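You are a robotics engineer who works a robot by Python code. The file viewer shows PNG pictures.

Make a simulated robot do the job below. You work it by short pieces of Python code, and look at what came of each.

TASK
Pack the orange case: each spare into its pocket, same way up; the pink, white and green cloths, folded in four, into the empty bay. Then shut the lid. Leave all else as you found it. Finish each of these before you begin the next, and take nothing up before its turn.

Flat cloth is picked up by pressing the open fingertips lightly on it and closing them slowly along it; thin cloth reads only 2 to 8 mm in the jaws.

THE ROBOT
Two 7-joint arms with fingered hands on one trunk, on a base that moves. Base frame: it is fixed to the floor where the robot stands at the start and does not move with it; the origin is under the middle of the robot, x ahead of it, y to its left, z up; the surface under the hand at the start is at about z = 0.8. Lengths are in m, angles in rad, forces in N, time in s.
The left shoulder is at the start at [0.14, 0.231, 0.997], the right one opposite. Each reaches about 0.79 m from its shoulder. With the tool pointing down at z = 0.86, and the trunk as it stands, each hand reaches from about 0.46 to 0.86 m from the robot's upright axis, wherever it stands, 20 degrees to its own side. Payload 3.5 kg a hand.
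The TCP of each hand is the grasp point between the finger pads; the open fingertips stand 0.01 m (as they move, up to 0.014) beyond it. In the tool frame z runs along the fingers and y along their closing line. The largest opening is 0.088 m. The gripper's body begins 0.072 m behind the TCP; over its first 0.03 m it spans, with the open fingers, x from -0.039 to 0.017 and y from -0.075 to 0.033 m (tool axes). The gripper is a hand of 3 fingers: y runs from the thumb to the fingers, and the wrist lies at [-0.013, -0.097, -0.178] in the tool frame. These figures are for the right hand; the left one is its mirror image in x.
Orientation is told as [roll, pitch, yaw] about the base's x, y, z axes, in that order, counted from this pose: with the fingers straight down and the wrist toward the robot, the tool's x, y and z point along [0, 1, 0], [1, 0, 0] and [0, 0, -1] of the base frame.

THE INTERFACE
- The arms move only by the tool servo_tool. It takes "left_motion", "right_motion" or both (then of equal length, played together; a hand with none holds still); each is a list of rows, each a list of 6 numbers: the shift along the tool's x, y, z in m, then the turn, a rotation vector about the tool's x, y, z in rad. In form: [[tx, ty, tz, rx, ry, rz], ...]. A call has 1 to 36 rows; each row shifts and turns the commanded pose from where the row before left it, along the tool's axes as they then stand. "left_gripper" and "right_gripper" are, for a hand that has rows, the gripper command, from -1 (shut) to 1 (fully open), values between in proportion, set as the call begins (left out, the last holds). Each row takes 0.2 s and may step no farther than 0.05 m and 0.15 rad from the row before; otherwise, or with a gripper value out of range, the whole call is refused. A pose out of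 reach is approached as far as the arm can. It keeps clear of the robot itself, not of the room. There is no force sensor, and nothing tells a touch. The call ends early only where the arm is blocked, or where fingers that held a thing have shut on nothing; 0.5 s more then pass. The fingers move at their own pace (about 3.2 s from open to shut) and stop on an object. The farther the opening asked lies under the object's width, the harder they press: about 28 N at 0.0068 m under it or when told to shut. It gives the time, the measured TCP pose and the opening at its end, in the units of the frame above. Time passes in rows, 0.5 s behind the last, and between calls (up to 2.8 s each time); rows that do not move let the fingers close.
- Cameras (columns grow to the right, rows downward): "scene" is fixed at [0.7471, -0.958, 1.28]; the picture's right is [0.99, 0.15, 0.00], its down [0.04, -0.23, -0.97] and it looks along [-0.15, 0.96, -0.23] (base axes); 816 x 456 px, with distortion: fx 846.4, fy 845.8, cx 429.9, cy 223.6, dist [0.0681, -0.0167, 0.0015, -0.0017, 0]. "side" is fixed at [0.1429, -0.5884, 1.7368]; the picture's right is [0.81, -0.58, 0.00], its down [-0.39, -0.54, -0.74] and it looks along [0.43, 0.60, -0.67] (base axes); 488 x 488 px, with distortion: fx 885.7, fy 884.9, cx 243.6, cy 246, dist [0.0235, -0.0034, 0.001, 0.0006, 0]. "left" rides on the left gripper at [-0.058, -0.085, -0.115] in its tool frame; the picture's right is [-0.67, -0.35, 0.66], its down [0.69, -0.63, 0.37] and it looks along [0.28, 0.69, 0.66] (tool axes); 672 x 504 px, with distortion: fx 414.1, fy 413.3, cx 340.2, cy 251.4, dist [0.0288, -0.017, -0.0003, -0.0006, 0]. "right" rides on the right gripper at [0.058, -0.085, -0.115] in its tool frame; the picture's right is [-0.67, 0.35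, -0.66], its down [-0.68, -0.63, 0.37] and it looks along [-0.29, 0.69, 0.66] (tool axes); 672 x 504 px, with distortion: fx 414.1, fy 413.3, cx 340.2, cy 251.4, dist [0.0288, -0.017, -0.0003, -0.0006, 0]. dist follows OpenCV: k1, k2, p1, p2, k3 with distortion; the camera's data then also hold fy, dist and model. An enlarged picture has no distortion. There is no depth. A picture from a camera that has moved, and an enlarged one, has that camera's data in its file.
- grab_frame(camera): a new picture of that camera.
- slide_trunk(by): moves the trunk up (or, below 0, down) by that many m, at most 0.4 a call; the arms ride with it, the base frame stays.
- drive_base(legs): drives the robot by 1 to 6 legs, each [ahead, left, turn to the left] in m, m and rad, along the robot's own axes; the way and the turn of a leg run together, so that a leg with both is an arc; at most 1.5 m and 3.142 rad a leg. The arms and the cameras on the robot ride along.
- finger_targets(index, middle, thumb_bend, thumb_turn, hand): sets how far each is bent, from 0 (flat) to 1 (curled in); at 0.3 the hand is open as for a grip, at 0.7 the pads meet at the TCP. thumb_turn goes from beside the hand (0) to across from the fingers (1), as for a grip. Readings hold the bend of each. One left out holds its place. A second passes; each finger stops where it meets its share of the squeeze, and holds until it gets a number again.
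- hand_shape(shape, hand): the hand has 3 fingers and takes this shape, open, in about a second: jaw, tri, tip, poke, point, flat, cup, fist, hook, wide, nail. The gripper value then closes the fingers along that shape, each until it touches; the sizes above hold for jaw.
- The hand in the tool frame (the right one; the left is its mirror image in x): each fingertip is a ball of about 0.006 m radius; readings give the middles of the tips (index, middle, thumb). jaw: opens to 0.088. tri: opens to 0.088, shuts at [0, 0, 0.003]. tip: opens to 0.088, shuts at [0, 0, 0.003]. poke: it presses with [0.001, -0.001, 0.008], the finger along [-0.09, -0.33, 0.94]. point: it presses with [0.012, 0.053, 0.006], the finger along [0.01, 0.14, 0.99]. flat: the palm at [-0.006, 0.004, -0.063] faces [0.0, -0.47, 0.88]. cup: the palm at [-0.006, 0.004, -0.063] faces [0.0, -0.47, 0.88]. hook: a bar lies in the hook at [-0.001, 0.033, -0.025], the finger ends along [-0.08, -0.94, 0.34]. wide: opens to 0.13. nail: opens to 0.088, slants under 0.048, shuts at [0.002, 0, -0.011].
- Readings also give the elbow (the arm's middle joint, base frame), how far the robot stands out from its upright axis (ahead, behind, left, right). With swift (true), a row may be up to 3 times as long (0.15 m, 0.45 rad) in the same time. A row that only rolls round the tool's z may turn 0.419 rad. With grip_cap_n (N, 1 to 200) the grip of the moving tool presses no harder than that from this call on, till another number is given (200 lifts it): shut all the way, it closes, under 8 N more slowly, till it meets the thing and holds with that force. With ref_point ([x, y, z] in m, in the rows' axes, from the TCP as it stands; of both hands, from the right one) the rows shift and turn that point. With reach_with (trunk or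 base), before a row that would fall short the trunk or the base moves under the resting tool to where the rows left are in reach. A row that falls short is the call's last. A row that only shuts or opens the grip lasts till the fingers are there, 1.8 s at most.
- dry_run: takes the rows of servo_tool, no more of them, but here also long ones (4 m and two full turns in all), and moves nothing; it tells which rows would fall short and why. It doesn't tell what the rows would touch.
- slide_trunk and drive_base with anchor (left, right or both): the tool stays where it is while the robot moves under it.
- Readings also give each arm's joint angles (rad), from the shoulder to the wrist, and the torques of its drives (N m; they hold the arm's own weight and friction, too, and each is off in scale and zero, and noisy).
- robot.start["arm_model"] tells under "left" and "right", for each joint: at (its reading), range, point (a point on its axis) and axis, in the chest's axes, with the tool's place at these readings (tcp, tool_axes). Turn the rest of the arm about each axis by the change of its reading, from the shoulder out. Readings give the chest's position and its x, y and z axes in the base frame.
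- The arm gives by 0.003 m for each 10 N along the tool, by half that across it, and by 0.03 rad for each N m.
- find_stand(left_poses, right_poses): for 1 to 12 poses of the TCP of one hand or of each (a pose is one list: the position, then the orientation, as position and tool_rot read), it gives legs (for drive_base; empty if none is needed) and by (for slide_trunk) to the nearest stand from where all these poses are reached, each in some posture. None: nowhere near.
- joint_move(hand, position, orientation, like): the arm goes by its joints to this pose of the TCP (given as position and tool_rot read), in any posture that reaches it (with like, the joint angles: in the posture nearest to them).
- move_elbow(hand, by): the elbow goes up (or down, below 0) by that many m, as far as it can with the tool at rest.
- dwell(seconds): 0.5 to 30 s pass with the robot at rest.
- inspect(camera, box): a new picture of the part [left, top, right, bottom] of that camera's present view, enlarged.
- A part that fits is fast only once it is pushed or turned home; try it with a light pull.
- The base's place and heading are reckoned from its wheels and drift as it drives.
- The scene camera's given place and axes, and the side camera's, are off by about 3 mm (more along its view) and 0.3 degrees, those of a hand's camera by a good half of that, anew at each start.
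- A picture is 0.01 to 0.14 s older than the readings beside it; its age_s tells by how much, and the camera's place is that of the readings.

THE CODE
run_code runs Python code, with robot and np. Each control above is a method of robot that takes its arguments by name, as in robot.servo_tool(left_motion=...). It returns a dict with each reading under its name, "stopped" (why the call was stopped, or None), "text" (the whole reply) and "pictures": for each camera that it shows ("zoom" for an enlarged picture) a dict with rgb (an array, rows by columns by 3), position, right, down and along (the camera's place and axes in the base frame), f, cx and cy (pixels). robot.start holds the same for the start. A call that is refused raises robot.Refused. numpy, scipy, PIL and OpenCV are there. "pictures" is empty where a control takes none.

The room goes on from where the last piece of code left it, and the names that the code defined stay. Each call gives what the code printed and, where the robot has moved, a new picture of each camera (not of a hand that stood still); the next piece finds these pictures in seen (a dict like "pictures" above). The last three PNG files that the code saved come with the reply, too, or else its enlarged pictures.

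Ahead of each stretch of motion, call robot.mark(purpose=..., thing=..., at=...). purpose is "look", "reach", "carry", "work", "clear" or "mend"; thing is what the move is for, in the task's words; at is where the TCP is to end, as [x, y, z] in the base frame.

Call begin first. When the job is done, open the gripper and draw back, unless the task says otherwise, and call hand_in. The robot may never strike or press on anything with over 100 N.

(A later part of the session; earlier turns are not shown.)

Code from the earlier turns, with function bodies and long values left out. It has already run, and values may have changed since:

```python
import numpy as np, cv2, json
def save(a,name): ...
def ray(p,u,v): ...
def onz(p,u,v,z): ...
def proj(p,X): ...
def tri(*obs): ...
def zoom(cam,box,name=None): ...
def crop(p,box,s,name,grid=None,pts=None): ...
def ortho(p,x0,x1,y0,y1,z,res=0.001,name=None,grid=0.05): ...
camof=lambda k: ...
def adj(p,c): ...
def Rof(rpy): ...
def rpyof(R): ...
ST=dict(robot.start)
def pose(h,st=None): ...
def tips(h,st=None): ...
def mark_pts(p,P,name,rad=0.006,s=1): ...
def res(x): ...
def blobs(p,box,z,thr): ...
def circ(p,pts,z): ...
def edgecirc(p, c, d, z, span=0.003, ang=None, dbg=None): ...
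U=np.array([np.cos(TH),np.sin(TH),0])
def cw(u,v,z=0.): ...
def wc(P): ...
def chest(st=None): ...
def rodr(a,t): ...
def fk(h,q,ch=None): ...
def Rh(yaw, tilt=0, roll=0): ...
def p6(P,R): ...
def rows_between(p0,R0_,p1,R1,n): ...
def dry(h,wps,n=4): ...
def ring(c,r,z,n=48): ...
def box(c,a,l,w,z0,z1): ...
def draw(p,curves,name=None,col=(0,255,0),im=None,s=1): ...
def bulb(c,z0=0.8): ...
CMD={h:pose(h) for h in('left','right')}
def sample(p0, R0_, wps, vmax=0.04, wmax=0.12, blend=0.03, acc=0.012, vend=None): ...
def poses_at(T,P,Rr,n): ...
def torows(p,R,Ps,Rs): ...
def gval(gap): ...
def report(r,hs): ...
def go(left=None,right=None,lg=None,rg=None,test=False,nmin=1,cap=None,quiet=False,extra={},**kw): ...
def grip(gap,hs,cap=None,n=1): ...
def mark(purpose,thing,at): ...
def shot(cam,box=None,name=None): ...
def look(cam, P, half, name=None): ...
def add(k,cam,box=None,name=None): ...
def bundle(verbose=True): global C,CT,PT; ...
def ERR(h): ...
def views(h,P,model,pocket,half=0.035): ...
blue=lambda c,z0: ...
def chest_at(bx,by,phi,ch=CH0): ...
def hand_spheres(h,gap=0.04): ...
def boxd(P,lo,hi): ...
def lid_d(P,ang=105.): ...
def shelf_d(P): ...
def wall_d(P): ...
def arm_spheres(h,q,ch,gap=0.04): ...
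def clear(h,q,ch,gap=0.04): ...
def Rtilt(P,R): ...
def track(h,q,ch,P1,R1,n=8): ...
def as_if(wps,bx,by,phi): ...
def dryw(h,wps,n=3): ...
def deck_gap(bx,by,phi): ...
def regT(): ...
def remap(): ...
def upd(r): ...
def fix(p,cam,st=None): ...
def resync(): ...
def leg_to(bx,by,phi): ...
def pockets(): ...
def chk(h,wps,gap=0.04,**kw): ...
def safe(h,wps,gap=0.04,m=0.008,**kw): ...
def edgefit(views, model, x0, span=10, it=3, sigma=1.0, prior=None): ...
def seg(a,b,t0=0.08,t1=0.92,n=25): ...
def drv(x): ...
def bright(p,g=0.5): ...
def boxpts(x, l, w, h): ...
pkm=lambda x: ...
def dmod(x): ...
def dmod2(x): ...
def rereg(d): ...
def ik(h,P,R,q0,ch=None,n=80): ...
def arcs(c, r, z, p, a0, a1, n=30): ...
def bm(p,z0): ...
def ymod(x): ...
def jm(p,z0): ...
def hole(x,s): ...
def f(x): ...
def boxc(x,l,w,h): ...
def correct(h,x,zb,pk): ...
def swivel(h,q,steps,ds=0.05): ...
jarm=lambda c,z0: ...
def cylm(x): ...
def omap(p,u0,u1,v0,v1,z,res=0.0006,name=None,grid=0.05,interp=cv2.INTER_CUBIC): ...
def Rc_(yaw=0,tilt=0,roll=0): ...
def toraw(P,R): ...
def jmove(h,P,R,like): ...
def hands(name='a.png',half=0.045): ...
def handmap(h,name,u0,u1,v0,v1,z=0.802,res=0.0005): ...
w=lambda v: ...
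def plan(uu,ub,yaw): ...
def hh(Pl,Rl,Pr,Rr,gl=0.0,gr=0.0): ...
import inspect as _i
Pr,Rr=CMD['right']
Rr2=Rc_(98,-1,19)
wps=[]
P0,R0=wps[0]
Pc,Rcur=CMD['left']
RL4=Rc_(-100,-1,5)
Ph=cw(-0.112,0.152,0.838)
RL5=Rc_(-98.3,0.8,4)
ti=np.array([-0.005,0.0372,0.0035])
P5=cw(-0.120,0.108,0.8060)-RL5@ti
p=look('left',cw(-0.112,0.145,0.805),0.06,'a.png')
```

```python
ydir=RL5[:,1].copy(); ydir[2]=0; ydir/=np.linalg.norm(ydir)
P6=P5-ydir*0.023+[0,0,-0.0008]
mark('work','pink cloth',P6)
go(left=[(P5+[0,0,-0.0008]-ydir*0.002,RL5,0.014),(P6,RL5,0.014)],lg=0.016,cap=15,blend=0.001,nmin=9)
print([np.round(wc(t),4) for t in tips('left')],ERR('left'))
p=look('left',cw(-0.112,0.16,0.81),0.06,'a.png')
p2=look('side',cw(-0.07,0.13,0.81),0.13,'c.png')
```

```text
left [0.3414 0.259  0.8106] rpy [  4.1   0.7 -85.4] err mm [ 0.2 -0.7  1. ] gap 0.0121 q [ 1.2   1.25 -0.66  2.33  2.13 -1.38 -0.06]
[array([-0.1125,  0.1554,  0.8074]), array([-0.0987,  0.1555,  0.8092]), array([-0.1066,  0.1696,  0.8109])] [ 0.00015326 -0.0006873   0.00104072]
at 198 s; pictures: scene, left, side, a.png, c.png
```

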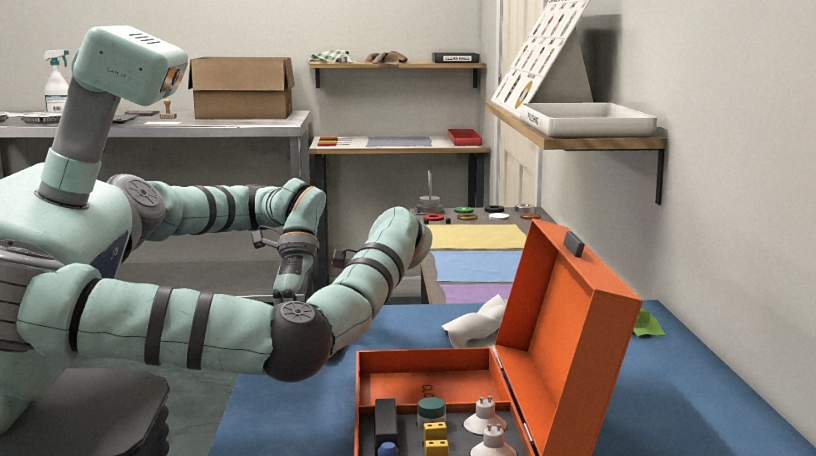

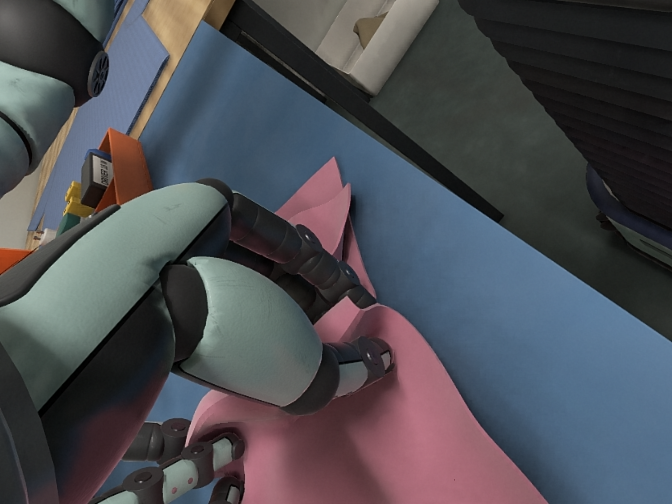

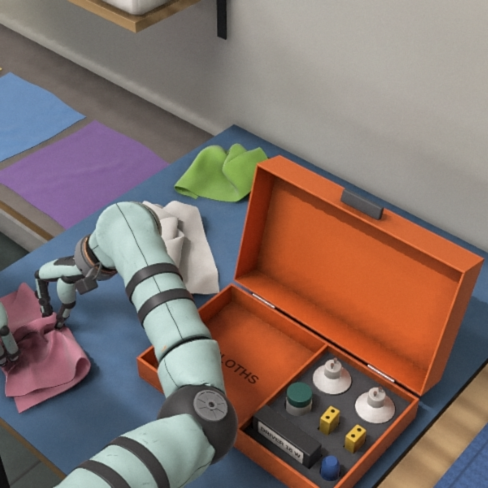

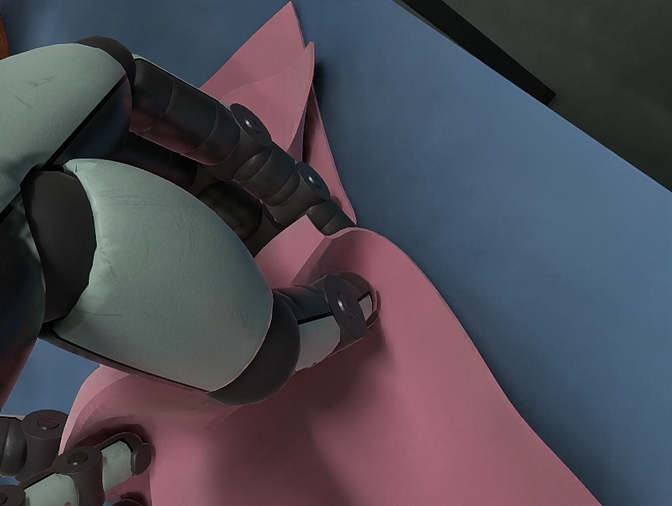

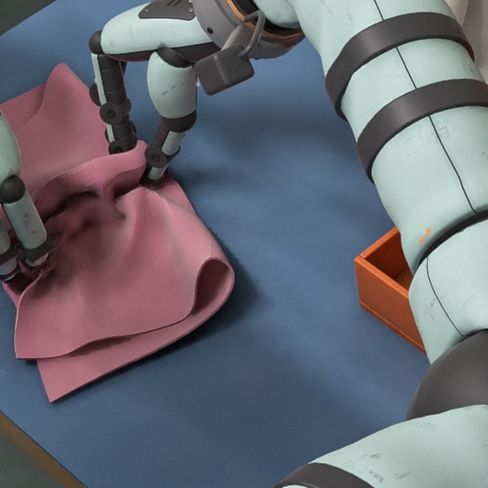

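```python
grip(0,'left',cap=7)
print(ST['left_finger_gap'],[np.round(wc(t),4) for t in tips('left')])
p=look('left',cw(-0.112,0.16,0.81),0.05,'a.png')
```

```text
left [0.3413 0.2591 0.8108] rpy [  4.1   0.7 -85.4] err mm [ 0.1 -0.6  1.2] gap 0.0071 q [ 1.2   1.25 -0.66  2.33  2.13 -1.38 -0.06]
  tips [[-0.0045, 0.0103, 0.0029], [0.0088, 0.007, 0.0037], [-0.0006, -0.0061, 0.0009]]
0.0071 [array([-0.1124,  0.1567,  0.8075]), array([-0.0988,  0.158 ,  0.8077]), array([-0.1063,  0.1724,  0.8099])]
at 201 s; pictures: scene, side, a.png
```

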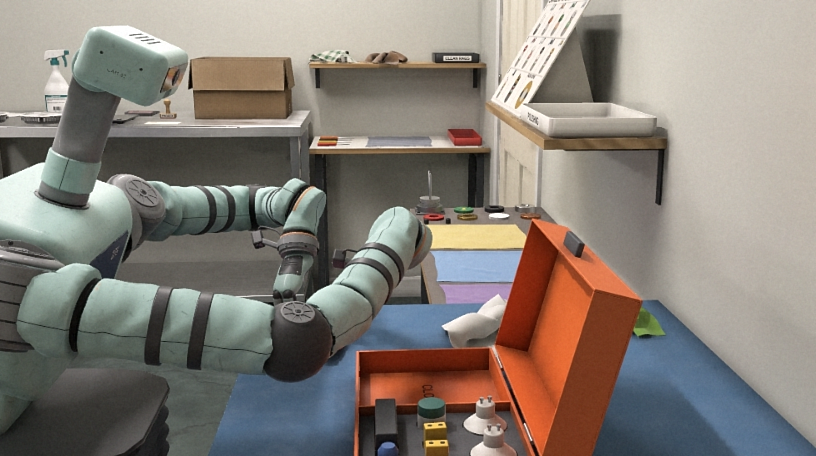

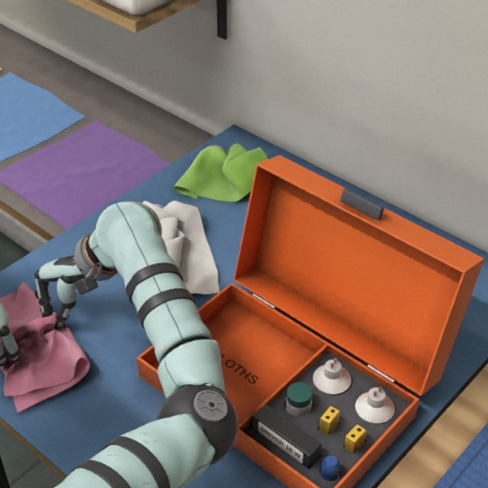

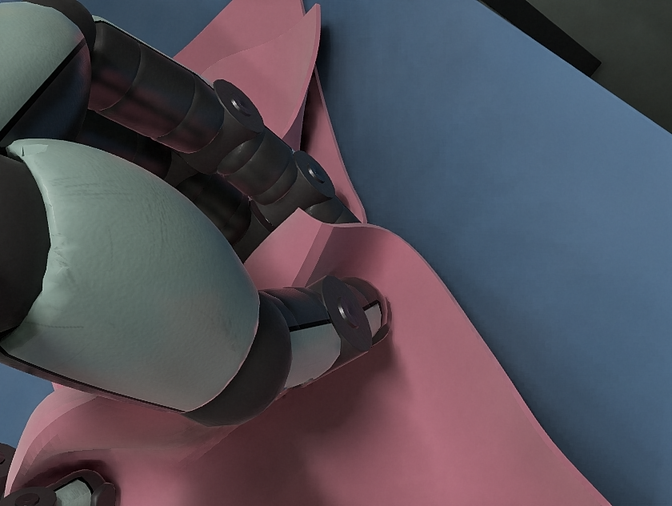

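```python
Pl,Rl=CMD['left']
RLn2=Rc_(-93,0,2); RRf2=Rc_(92,-1,4)
Pl1=cw(-0.106,0.158,0.975); Pr1=cw(-0.020,0.156,0.977)
Plm=cw(-0.1065,0.163,0.86); Prm=cw(-0.022,0.155,0.863)
print(hh(Pl1,RLn2,Pr1,RRf2),hh(Plm,Rl,Prm,Rc_(95,-1,11)))
chk('left',[(Plm,Rl),(Pl1,RLn2)]); chk('right',[(Prm,Rc_(95,-1,11)),(Pr1,RRf2)])
mark('work','pink cloth',Pl1)
go(left=[(Plm,Rl,0.06),(Pl1,RLn2,0.12)],right=[(Prm,Rc_(95,-1,11),0.06),(Pr1,RRf2,0.12)],cap=7,blend=0.01)
p2=look('side',cw(-0.06,0.15,0.91),0.13,'a.png')
p3=look('scene',cw(-0.06,0.15,0.91),0.13,'b.png')
```

```text
(np.float64(0.041), 13, 3) (np.float64(0.046), 13, 3)
left lid (np.float64(0.311), 'sphere', 6, 'row', 0) shelf 0.371 lowest arm 0.883 ikerr 0.000 [ 1.68  1.31 -0.63  2.16  2.61 -1.6   0.21]
right lid (np.float64(0.132), 'sphere', 17, 'row', 0) shelf 0.335 lowest arm 0.882 ikerr 0.000 [ 1.91  0.48 -0.76  1.43  2.28 -1.77  0.35]
left [0.3441 0.2514 0.9745] rpy [  2.1   0.1 -80. ] err mm [ 0.3  0.2 -0.5] gap 0.0071 q [ 1.7   1.31 -0.65  2.18  2.59 -1.58  0.22]
right [0.4283 0.2696 0.9763] rpy [  4.1  -0.9 105.2] err mm [ 0.2  1.  -0.7] gap 0.0 q [ 1.98  0.53 -0.88  1.44  2.31 -1.64  0.3 ]
at 204 s; pictures: scene, right, left, side, a.png, b.png
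```

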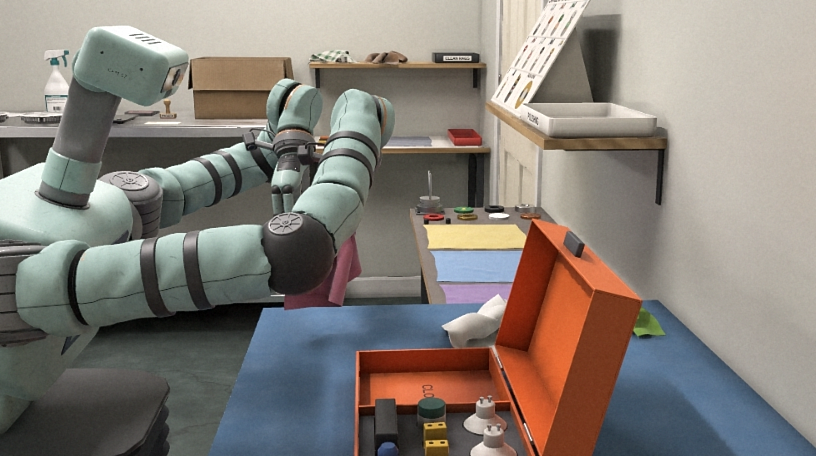

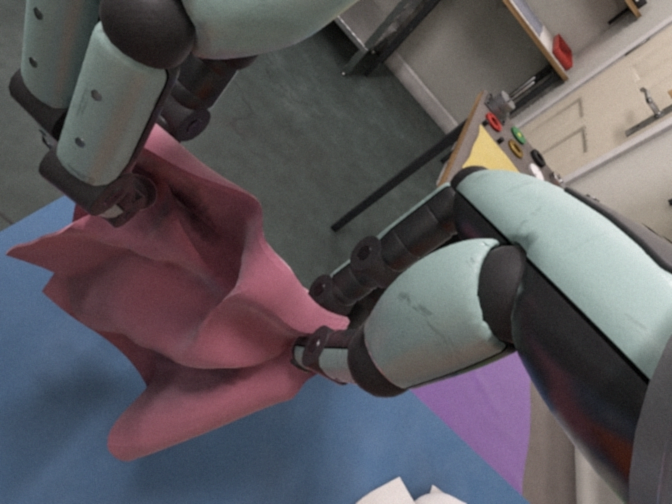

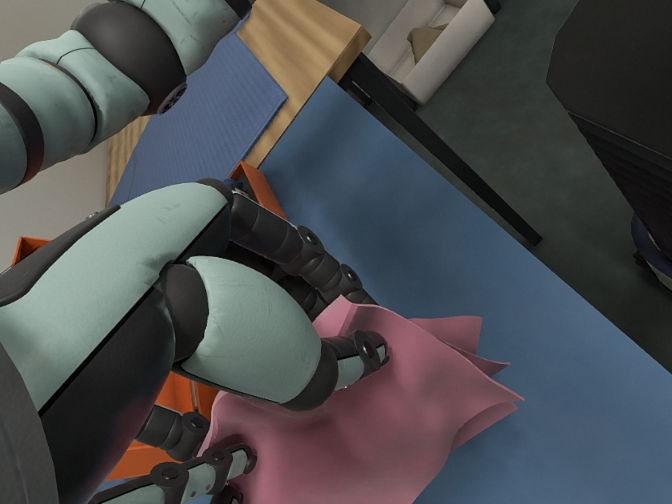

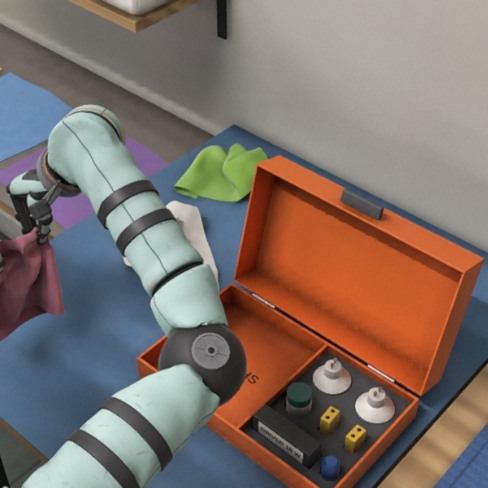

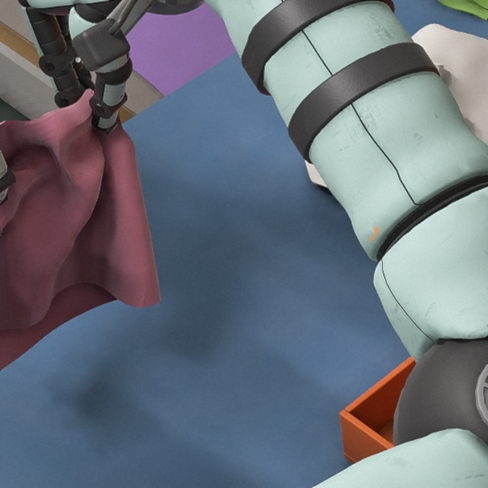

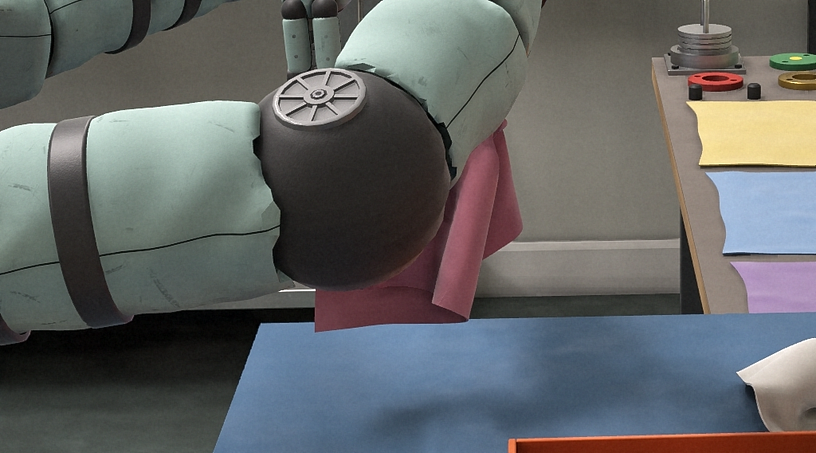

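```python
pL=seen['left']; pR=seen['right']
def T(*o):
    X,e=tri(*o); return np.round(wc(X),4),np.round(e,4)
for a in [(482,317),(510,365),(524,400)]:
    print(a,'scene',T((pL,*a),(p3,315,331)))
    for b in [(7,254),(43,290)]:
        print('    R',b,T((pL,*a),(pR,*b)))
print('loopR',T((p3,455,322),(p2,145,305)),T((p3,455,322),(pR,122,458)))
print('loopL',T((p3,522,232),(p2,134,112)))
look('left',cw(-0.10,0.16,0.90),0.09,'a.png'); look('right',cw(-0.05,0.15,0.91),0.1,'b.png')
```

```text
(482, 317) scene (array([-0.1161,  0.1229,  0.8573]), array([0.0041, 0.0041]))
    R (7, 254) (array([-0.1257,  0.1384,  0.8877]), array([0.0003, 0.0003]))
    R (43, 290) (array([-0.1155,  0.1363,  0.8764]), array([0.0091, 0.0091]))
(510, 365) scene (array([-0.1136,  0.1501,  0.8489]), array([0.0012, 0.0012]))
    R (7, 254) (array([-0.1238,  0.1514,  0.8663]), array([0.0094, 0.0094]))
    R (43, 290) (array([-0.1125,  0.1498,  0.8481]), array([0.0003, 0.0003]))
(524, 400) scene (array([-0.1107,  0.1665,  0.8445]), array([0.0059, 0.0059]))
    R (7, 254) (array([-0.1211,  0.1602,  0.8572]), array([0.0171, 0.0171]))
    R (43, 290) (array([-0.1088,  0.1594,  0.8336]), array([0.0081, 0.0081]))
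loopR (array([-0.0326,  0.121 ,  0.8622]), array([0.0005, 0.0005])) (array([-0.0312,  0.1068,  0.8669]), array([0.0013, 0.0013]))
loopL (array([0.0185, 0.1916, 0.9062]), array([0.0181, 0.0181]))
at 206 s; pictures: a.png, b.png
```

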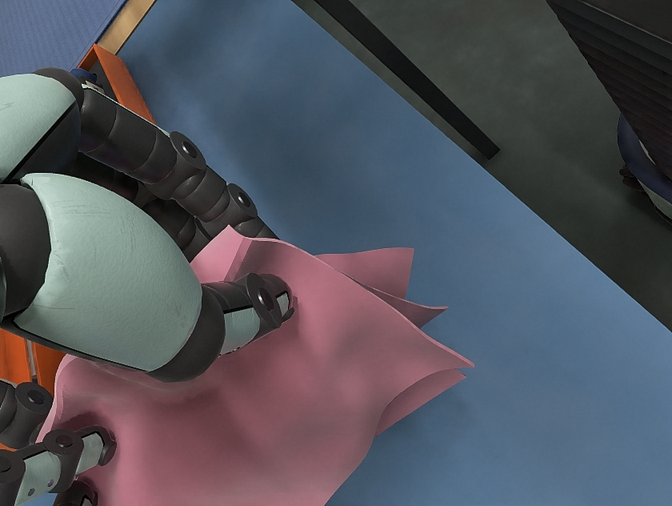

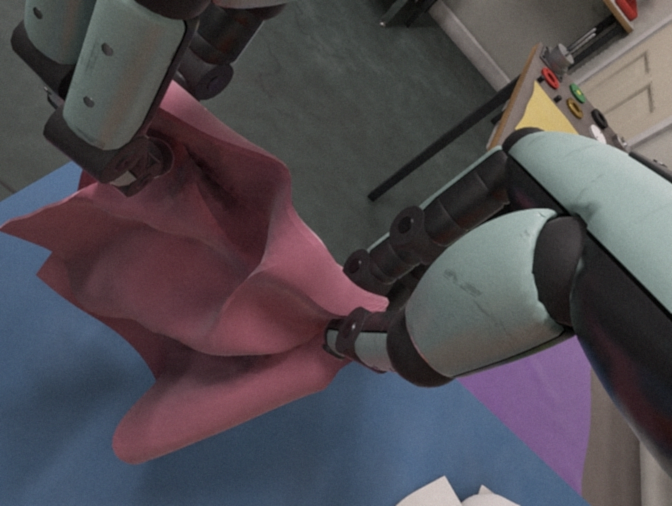

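```python
RLb=Rc_(-92,0,2); RRb=Rc_(88,-1,0)
path=[(0.10,0.10,0.988,0.2),(0.75,0.02,0.988,0.2),(1,-0.015,0.975,0.15),(1,-0.03,0.945,0.1),(1,-0.065,0.91,0.08),(1,-0.105,0.873,0.08),(1,-0.133,0.843,0.06)]
path[0]=(0.25,0.115,0.988,0.2)
uL0,uL1=-0.106,0.047
WL_=[(cw(uL0+(uL1-uL0)*f,v,z),RLb,s) for f,v,z,s in path]
WR_=[(cw(uL0+(uL1-uL0)*f+0.088,v-0.001,z+0.002),RRb,s) for f,v,z,s in path]
chk('left',[w[:2] for w in WL_]); chk('right',[w[:2] for w in WR_])
print([round(float(hh(a[0],a[1],b[0],b[1])[0]),3) for a,b in zip(WL_,WR_)])
r=go(left=WL_,right=WR_,test=True,blend=0.015)
print(r['text'] if r else r)
```

```text
left lid (np.float64(0.127), 'sphere', 5, 'row', 11) shelf 0.298 lowest arm 0.900 ikerr 0.000 [ 1.79  0.19 -0.82  1.06  1.87 -1.54 -0.03]
right lid (np.float64(0.039), 'sphere', 4, 'row', 11) shelf 0.320 lowest arm 0.879 ikerr 0.000 [ 1.47  0.82 -0.48  1.13  2.32 -2.01 -0.33]
[0.041, 0.041, 0.041, 0.041, 0.041, 0.041, 0.041]
11 rows: every row is in reach
every row is in reach
left fingertips at the last pose, as now bent (base frame): [[0.557, -0.011, 0.841], [0.571, -0.007, 0.84], [0.56, 0.004, 0.842]]
right fingertips at the last pose, as now bent (base frame): [[0.641, 0.015, 0.842], [0.655, 0.026, 0.841], [0.65, 0.008, 0.841]]
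at 206 s; pictures: scene, side
```

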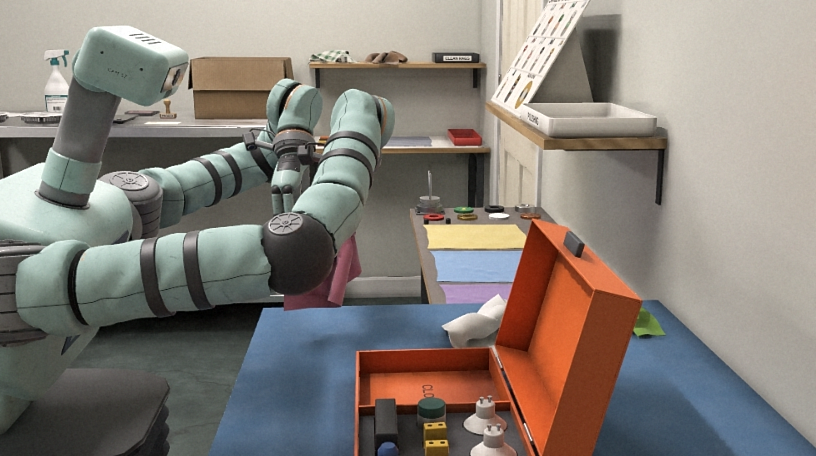

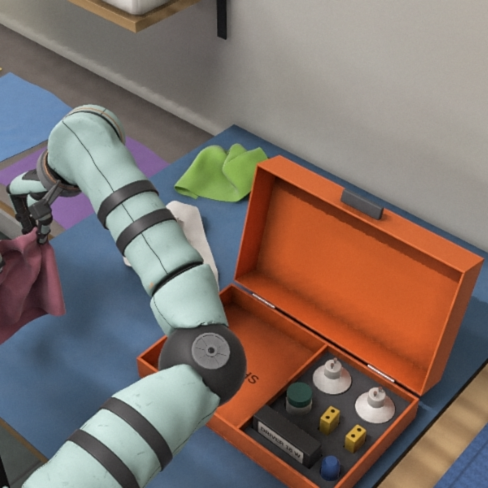

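```python
mark('carry','pink cloth',WL_[-1][0])
go(left=WL_[:4],right=WR_[:4],cap=7,blend=0.02,acc=0.35)
print(ST['left_elbow'],ST['right_elbow'])
p2=look('side',cw(0.09,-0.05,0.87),0.14,'a.png')
p3=look('scene',cw(0.09,-0.05,0.88),0.14,'b.png')
```

```text
Traceback (most recent call last):
  File "code110", line 2, in <module>
    go(left=WL_[:4],right=WR_[:4],cap=7,blend=0.02,acc=0.35)
    ~~^^^^^^^^^^^^^^^^^^^^^^^^^^^^^^^^^^^^^^^^^^^^^^^^^^^^^^
  File "code17", line 72, in go
    r=upd(robot.servo_tool(**a,**extra)); LAST['r']=r
          ~~~~~~~~~~~~~~~~^^^^^^^^^^^^^
Refused: row 1 steps farther than a row can; nothing moved
at 206 s; pictures: scene, side
```

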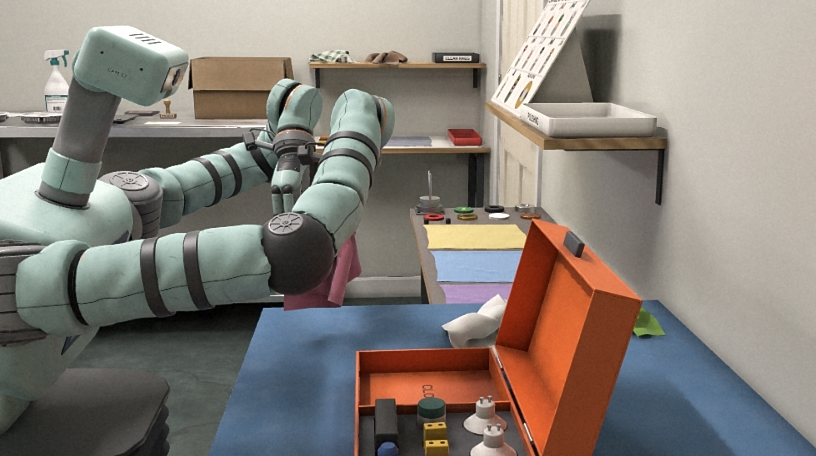

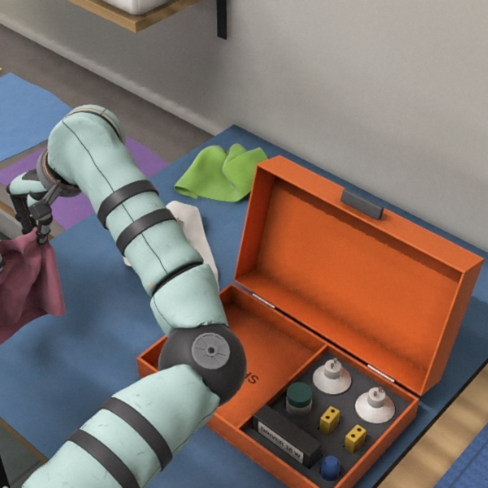

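```python
import types
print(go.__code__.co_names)
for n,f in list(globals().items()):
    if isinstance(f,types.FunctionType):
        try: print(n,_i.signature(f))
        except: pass
print(np.round(wc(CMD['left'][0]),4),np.round(wc(CMD['right'][0]),4))
```

```text
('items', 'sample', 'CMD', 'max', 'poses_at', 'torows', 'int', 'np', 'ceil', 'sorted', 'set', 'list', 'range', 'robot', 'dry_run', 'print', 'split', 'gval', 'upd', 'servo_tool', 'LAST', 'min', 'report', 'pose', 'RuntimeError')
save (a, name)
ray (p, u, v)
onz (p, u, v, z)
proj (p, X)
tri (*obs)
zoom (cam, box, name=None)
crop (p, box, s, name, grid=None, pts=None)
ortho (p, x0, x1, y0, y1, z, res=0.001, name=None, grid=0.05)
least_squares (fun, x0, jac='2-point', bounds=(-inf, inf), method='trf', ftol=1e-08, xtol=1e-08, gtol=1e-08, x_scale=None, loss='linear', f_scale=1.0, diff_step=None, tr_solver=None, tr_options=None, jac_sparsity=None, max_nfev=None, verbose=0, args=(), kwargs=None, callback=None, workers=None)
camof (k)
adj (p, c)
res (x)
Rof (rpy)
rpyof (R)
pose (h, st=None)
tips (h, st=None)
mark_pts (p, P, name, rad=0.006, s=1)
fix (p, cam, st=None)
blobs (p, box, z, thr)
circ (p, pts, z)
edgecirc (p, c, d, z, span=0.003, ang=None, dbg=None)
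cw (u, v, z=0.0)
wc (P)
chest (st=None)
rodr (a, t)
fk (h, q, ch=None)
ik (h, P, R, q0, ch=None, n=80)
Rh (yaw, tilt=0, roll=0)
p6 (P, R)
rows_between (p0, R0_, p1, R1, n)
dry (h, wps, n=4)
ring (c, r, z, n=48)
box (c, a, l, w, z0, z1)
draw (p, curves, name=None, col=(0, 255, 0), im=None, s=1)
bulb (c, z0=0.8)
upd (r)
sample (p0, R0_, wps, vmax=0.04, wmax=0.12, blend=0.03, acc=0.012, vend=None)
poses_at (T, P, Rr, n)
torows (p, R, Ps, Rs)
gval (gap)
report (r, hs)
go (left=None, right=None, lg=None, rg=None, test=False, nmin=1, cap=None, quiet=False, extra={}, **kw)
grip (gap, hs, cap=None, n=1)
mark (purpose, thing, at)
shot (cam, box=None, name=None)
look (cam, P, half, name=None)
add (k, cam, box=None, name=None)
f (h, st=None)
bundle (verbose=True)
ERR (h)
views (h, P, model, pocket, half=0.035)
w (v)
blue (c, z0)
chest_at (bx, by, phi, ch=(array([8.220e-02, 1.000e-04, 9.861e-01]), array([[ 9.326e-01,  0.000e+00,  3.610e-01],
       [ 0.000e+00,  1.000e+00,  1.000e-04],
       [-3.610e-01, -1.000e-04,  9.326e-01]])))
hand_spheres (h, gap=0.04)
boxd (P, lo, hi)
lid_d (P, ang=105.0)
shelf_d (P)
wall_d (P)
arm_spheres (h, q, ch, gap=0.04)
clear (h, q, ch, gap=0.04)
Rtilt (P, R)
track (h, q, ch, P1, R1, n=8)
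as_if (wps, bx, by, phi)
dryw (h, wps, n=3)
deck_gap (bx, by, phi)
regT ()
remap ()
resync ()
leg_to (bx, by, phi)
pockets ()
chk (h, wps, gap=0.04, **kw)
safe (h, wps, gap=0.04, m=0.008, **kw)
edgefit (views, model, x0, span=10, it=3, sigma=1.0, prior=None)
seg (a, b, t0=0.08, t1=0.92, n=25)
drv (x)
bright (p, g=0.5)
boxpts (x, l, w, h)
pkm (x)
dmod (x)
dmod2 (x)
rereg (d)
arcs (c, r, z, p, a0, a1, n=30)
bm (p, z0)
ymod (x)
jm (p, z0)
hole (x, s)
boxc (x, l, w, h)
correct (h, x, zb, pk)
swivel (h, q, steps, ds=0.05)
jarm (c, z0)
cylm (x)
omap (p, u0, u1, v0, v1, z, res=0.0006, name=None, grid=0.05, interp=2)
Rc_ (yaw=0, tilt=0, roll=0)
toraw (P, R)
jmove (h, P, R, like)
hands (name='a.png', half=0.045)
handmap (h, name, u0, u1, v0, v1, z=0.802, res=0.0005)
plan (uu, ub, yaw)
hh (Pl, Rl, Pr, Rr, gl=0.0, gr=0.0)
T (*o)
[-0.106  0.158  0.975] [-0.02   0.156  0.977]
at 206 s; pictures: none, as the robot has not moved
```

```python
WL_=[(a,b,c/6.5) for a,b,c in WL_]; WR_=[(a,b,c/6.5) for a,b,c in WR_]
mark('carry','pink cloth',WL_[-1][0])
go(left=WL_[:4],right=WR_[:4],cap=7,blend=0.02,acc=0.008)
print(ST['left_elbow'],ST['right_elbow'])
p2=look('side',cw(0.09,-0.05,0.87),0.14,'a.png')
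p3=look('scene',cw(0.09,-0.05,0.88),0.14,'b.png')
```

```text
left [0.535  0.1015 0.9445] rpy [  1.9   0.2 -79.1] err mm [-0.2 -1.  -0.5] gap 0.0071 q [ 1.93  0.57 -0.92  1.34  2.24 -1.61  0.07]
right [0.6218 0.1217 0.9465] rpy [-1.000e-01 -9.000e-01  1.012e+02] err mm [ 0.6  0.4 -0.5] gap 0.0 q [ 1.83  0.75 -0.76  1.05  2.42 -1.9  -0.18]
[np.float64(0.34223385413883917), np.float64(0.3979797533937146), np.float64(1.021)] [np.float64(0.4572338541388392), np.float64(-0.1570202466062854), np.float64(1.011)]
at 210 s; pictures: scene, right, left, side, a.png, b.png
```

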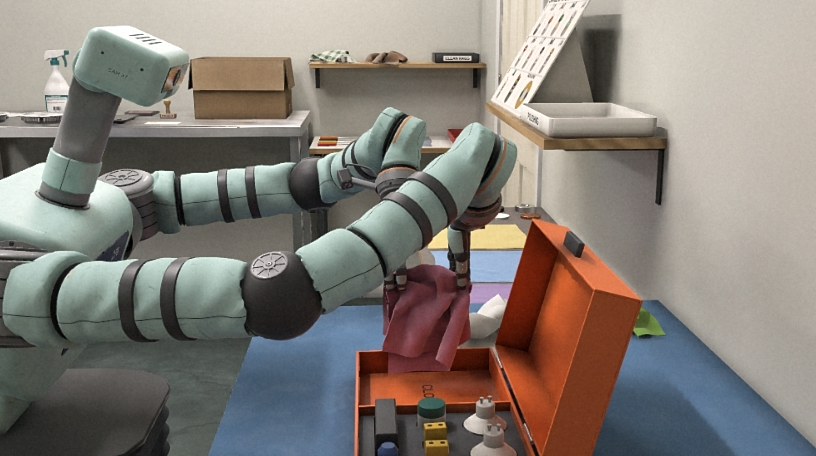

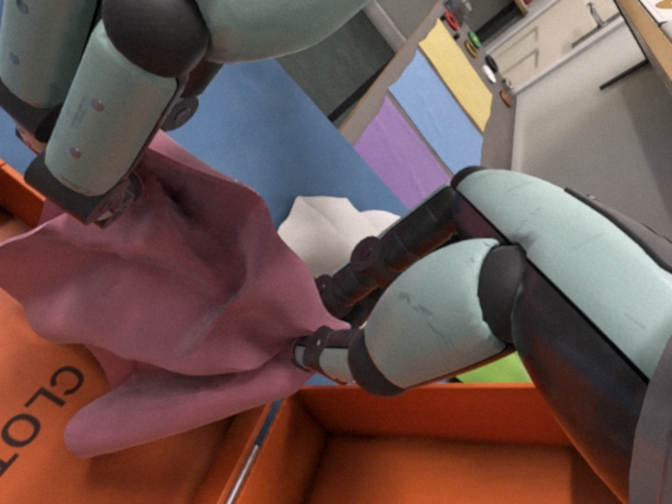

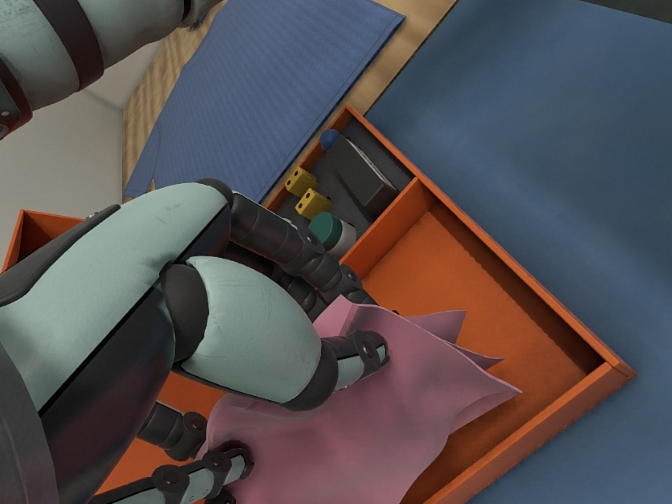

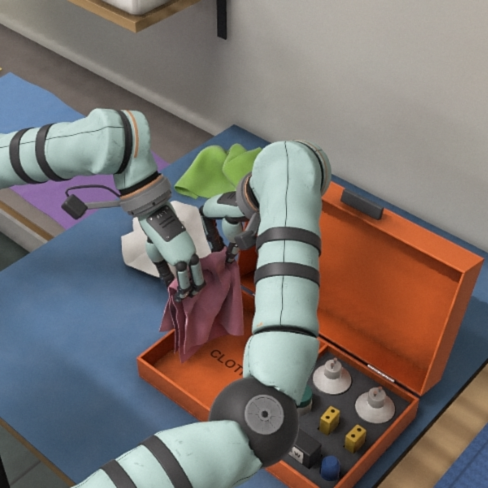

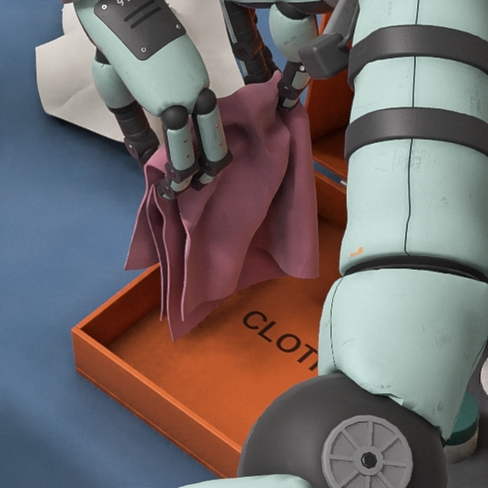

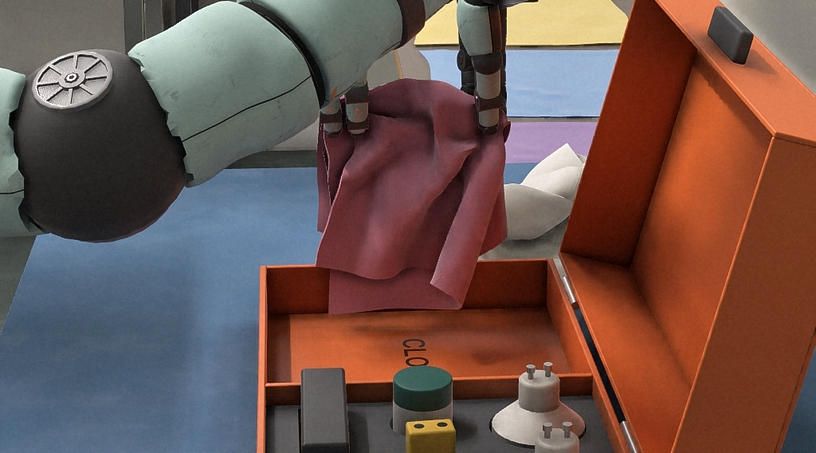

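```python
RLt=Rc_(-92,14,2); RRt=Rc_(88,-36,0)
Pl2=cw(0.047,-0.025,0.937); Pr2=cw(0.135,-0.026,0.937)
endL=[(cw(0.047,-0.062,0.905),RLt),(cw(0.047,-0.103,0.872),Rc_(-92,12,2)),(cw(0.047,-0.133,0.845),Rc_(-92,8,2))]
endR=[(cw(0.135,-0.063,0.905),RRt),(cw(0.135,-0.104,0.873),Rc_(88,-28,0)),(cw(0.135,-0.134,0.848),Rc_(88,-16,0))]
chk('left',[(Pl2,RLt)]+endL); chk('right',[(Pr2,RRt)]+endR)
print([round(float(hh(a[0],a[1],b[0],b[1])[0]),3) for a,b in zip([(Pl2,RLt)]+endL,[(Pr2,RRt)]+endR)])
print(go(left=[(Pl2,RLt)]+endL,right=[(Pr2,RRt)]+endR,test=True)['text'])
```

```text
left lid (np.float64(0.127), 'sphere', 5, 'row', 6) shelf 0.309 lowest arm 0.902 ikerr 0.000 [ 1.89  0.14 -0.88  0.94  1.93 -1.65  0.  ]
right lid (np.float64(0.04), 'sphere', 14, 'row', 10) shelf 0.357 lowest arm 0.821 ikerr 0.000 [ 1.34  0.72 -0.16  1.1   2.34 -2.08 -0.36]
[0.041, 0.041, 0.04, 0.039]
12 rows: every row is in reach
every row is in reach
left fingertips at the last pose, as now bent (base frame): [[0.557, -0.011, 0.842], [0.571, -0.007, 0.841], [0.56, 0.003, 0.845]]
right fingertips at the last pose, as now bent (base frame): [[0.641, 0.015, 0.845], [0.655, 0.026, 0.847], [0.651, 0.009, 0.842]]
at 211 s; pictures: scene, side
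```

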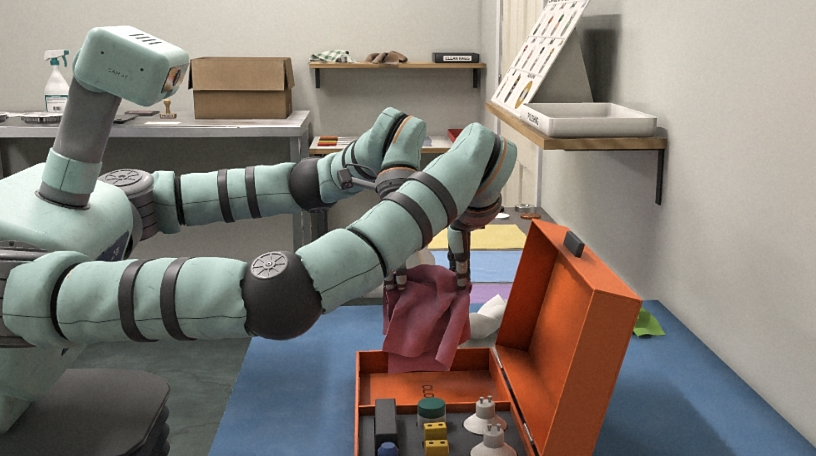

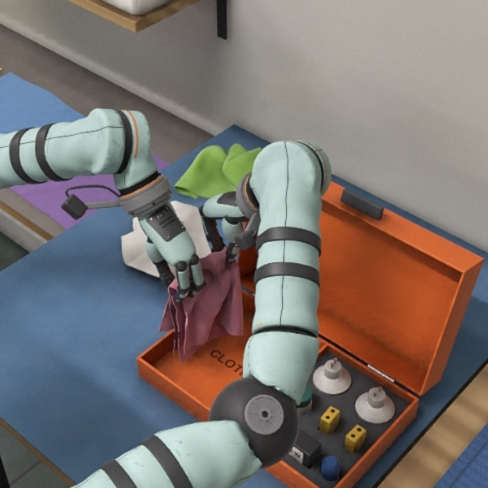

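```python
def armlow(h,wps,gap=0.02,n=4):
    q=np.array(ST[h+'_joint angles']); ch=chest(); P,R=CMD[h]
    for (P1,R1) in [w[:2] for w in wps]:
        for k in range(1,n+1):
            from scipy.spatial.transform import Rotation as Ro
            Rk=R@Ro.from_rotvec(Ro.from_matrix(R.T@R1).as_rotvec()*k/n).as_matrix(); Pk=P+(P1-P)*k/n
            o=ik(h,Pk,Rk,q,ch); q=o[0] if isinstance(o,tuple) else o
        P,R=P1,R1
        S=arm_spheres(h,q,ch,gap)
        C,rad=(S if isinstance(S,tuple) else (np.array([s[:3] for s in S]),np.array([s[3] for s in S])))
        W=np.array([wc(c) for c in C]); low=W[:,2]-rad
        over=(W[:,0]>-rad)&(W[:,0]<0.19+rad)&(W[:,1]<-0.17+rad)&(W[:,1]>-0.316-rad)
        i=np.argmin(low[:8]); 
        j=np.where(over)[0]; j=j[np.argmin(low[j])] if len(j) else None
        print(np.round(wc(P1),3),'arm low',np.round(W[i],3),round(low[i],3),'| over spares',None if j is None else (int(j),np.round(W[j],3),round(low[j],3)))
endR=[(cw(0.135,-0.063,0.905),Rc_(88,-32,0)),(cw(0.135,-0.104,0.873),Rc_(88,-20,0)),(cw(0.135,-0.134,0.848),Rc_(88,-7,0))]
armlow('right',[(Pr2,RRt)]+endR)
```

```text
[ 0.135 -0.026  0.937] arm low [ 0.131 -0.011  0.944] 0.936 | over spares (22, array([-0.035, -0.26 ,  0.928]), np.float64(0.888))
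[ 0.135 -0.063  0.905] arm low [ 0.131 -0.048  0.911] 0.903 | over spares (22, array([-0.04 , -0.269,  0.911]), np.float64(0.871))
[ 0.135 -0.104  0.873] arm low [ 0.131 -0.088  0.876] 0.868 | over spares (23, array([-0.005, -0.282,  0.938]), np.float64(0.898))
[ 0.135 -0.134  0.848] arm low [ 0.131 -0.118  0.847] 0.839 | over spares (10, array([ 0.133, -0.179,  0.883]), np.float64(0.871))
at 211 s; pictures: none, as the robot has not moved
```

```python
mark('carry','pink cloth',endL[-1][0])
go(left=[(Pl2,RLt)],right=[(Pr2,RRt)],cap=7,wmax=0.11)
print(np.round(wc(ST['left_elbow']),3),np.round(wc(ST['right_elbow']),3))
p2=look('side',cw(0.09,-0.05,0.87),0.14,'a.png')
p3=look('scene',cw(0.09,-0.05,0.88),0.14,'b.png')
```

```text
left [0.5344 0.1059 0.9369] rpy [  2.   13.9 -79.2] err mm [ 0.3 -1.4 -0.1] gap 0.0071 q [ 2.06  0.5  -1.04  1.21  2.32 -1.8   0.15]
right [0.6205 0.1255 0.9363] rpy [-1.000e-01 -3.620e+01  1.011e+02] err mm [ 0.4 -0.7 -0.7] gap 0.0 q [ 1.45  0.74 -0.4   1.2   2.5  -1.54 -0.51]
[-0.078  0.268  1.05 ] [-0.11  -0.303  0.913]
at 213 s; pictures: scene, right, left, side, a.png, b.png
```

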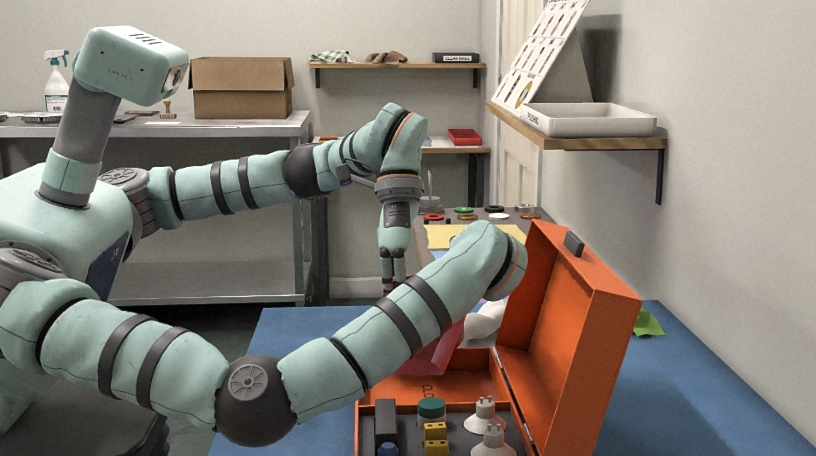

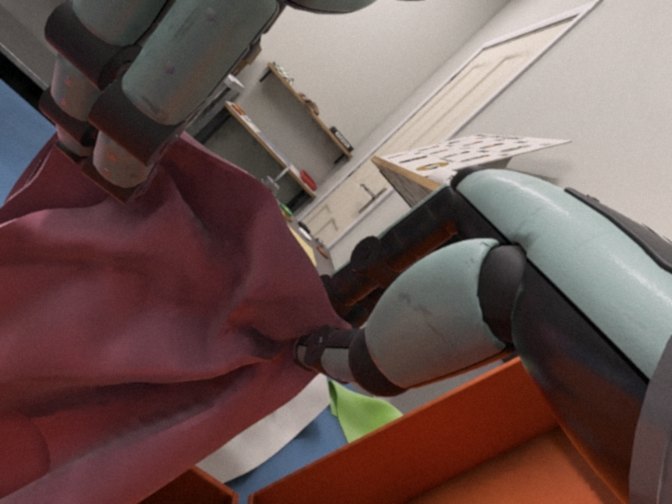

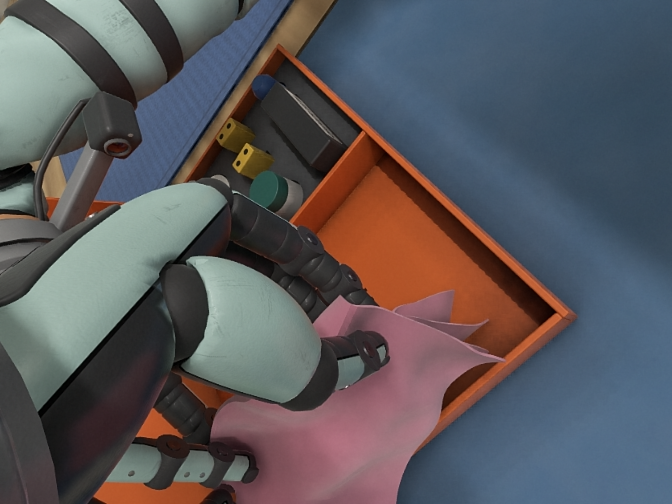

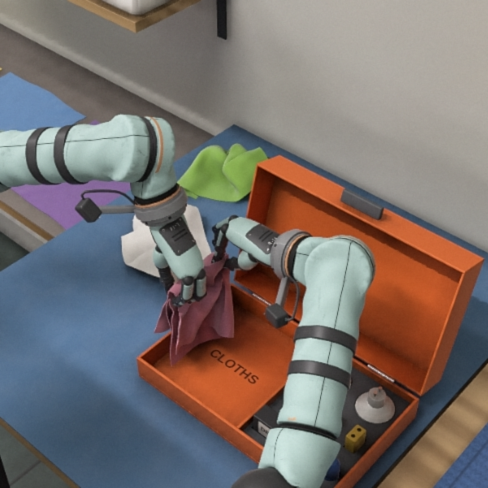

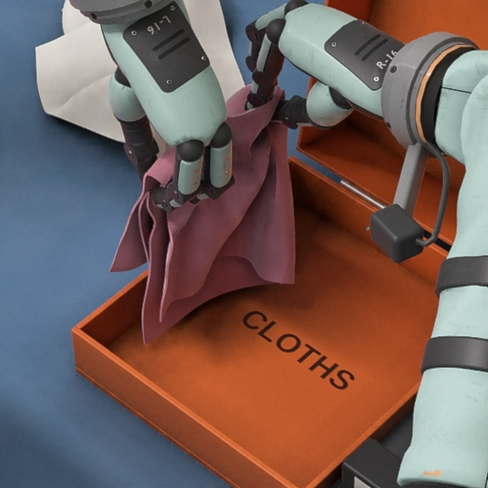

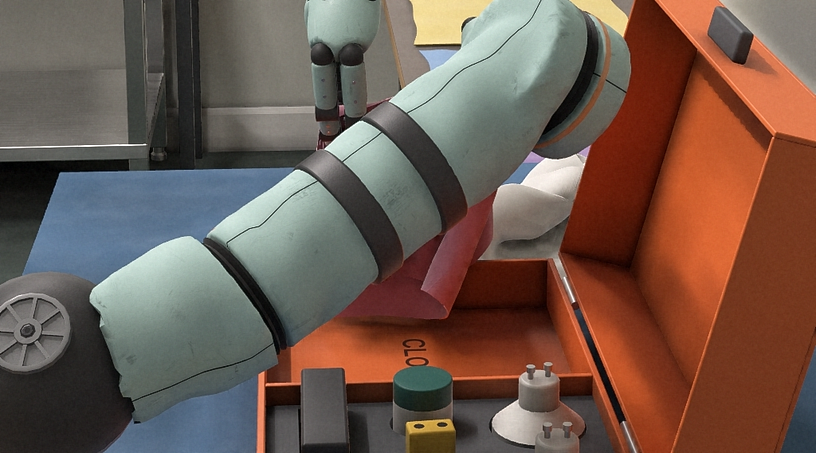

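```python
print('loopR',T((p2,292,284),(p3,443,318)))
pL=seen['left']
print('c1',T((pL,454,291),(p2,163,322)),'c2',T((pL,488,321),(p2,146,344)),'c3',T((pL,504,360),(p2,109,272)))
armlow('right',endR)
```

```text
loopR (array([ 0.1113, -0.0652,  0.8283]), array([0.002, 0.002]))
c1 (array([ 0.0279, -0.0438,  0.8534]), array([0.0003, 0.0003])) c2 (array([ 0.0301, -0.0275,  0.8207]), array([0.0019, 0.0019])) c3 (array([ 2.990e-02, -8.000e-04,  8.631e-01]), array([0.0016, 0.0016]))
[ 0.135 -0.063  0.905] arm low [ 0.131 -0.048  0.911] 0.903 | over spares (23, array([-0.004, -0.271,  0.933]), np.float64(0.893))
[ 0.135 -0.104  0.873] arm low [ 0.131 -0.088  0.876] 0.868 | over spares (23, array([-0.005, -0.284,  0.939]), np.float64(0.899))
[ 0.135 -0.134  0.848] arm low [ 0.131 -0.118  0.847] 0.839 | over spares (10, array([ 0.133, -0.179,  0.883]), np.float64(0.871))
at 213 s; pictures: none, as the robot has not moved
```

```python
pth=[(-0.004,0.964,6,-26,0.02),(0.05,0.962,0,-14,0.025),(0.063,0.94,0,-10,0.02),(0.05,0.922,2,-10,0.018),(0.0,0.918,6,-12,0.018),(-0.04,0.905,8,-14,0.016),(-0.08,0.882,10,-14,0.014),(-0.114,0.86,10,-12,0.012),(-0.135,0.846,8,-8,0.01)]
WL_=[(cw(0.047,v,z),Rc_(-92,a,2),s) for v,z,a,b,s in pth]
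WR_=[(cw(0.135,v-0.001,z+0.001),Rc_(88,b,0),s) for v,z,a,b,s in pth]
chk('left',[w[:2] for w in WL_]); chk('right',[w[:2] for w in WR_]); armlow('right',WR_[-3:])
print([round(float(hh(a[0],a[1],b[0],b[1])[0]),3) for a,b in zip(WL_,WR_)])
t=go(left=WL_,right=WR_,test=True,blend=0.012)['text']
assert 'every row is in reach' in t
mark('carry','pink cloth',WL_[-1][0])
go(left=WL_,right=WR_,cap=7,blend=0.012,acc=0.008)
print(np.round(wc(ST['left_elbow']),3),np.round(wc(ST['right_elbow']),3))
p2=look('side',cw(0.09,-0.08,0.84),0.14,'a.png')
p3=look('scene',cw(0.09,-0.08,0.85),0.14,'b.png')
```

```text
left lid (np.float64(0.127), 'sphere', 5, 'row', 10) shelf 0.254 lowest arm 0.903 ikerr 0.000 [ 1.89  0.13 -0.87  0.93  1.92 -1.66  0.01]
right lid (np.float64(0.039), 'sphere', 4, 'row', 10) shelf 0.294 lowest arm 0.857 ikerr 0.000 [ 1.4   0.78 -0.31  1.12  2.32 -2.06 -0.34]
[ 0.135 -0.081  0.883] arm low [ 0.131 -0.065  0.884] 0.876 | over spares (22, array([-0.035, -0.279,  0.949]), np.float64(0.909))
[ 0.135 -0.115  0.861] arm low [ 0.131 -0.099  0.861] 0.853 | over spares (10, array([ 0.133, -0.162,  0.892]), np.float64(0.88))
[ 0.135 -0.136  0.847] arm low [ 0.131 -0.12   0.846] 0.838 | over spares (9, array([ 0.134, -0.162,  0.859]), np.float64(0.85))
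[0.041, 0.04, 0.04, 0.04, 0.04, 0.04, 0.04, 0.041, 0.041]
24 rows: every row is in reach
left [ 5.584e-01 -7.000e-04  8.458e-01] rpy [  2.3   8.1 -79.1] err mm [-0.4 -0.9 -0.2] gap 0.0071 q [ 1.96  0.18 -1.03  0.95  2.03 -1.53 -0.02]
right [0.6454 0.019  0.8456] rpy [-1.00e-01 -8.00e+00  1.01e+02] err mm [ 0.6  0.  -1.4] gap 0.0 q [ 1.47  0.92 -0.61  1.16  2.44 -1.8  -0.47]
[-0.088  0.183  0.991] [-0.125 -0.343  0.935]
at 220 s; pictures: scene, right, left, side, a.png, b.png
```

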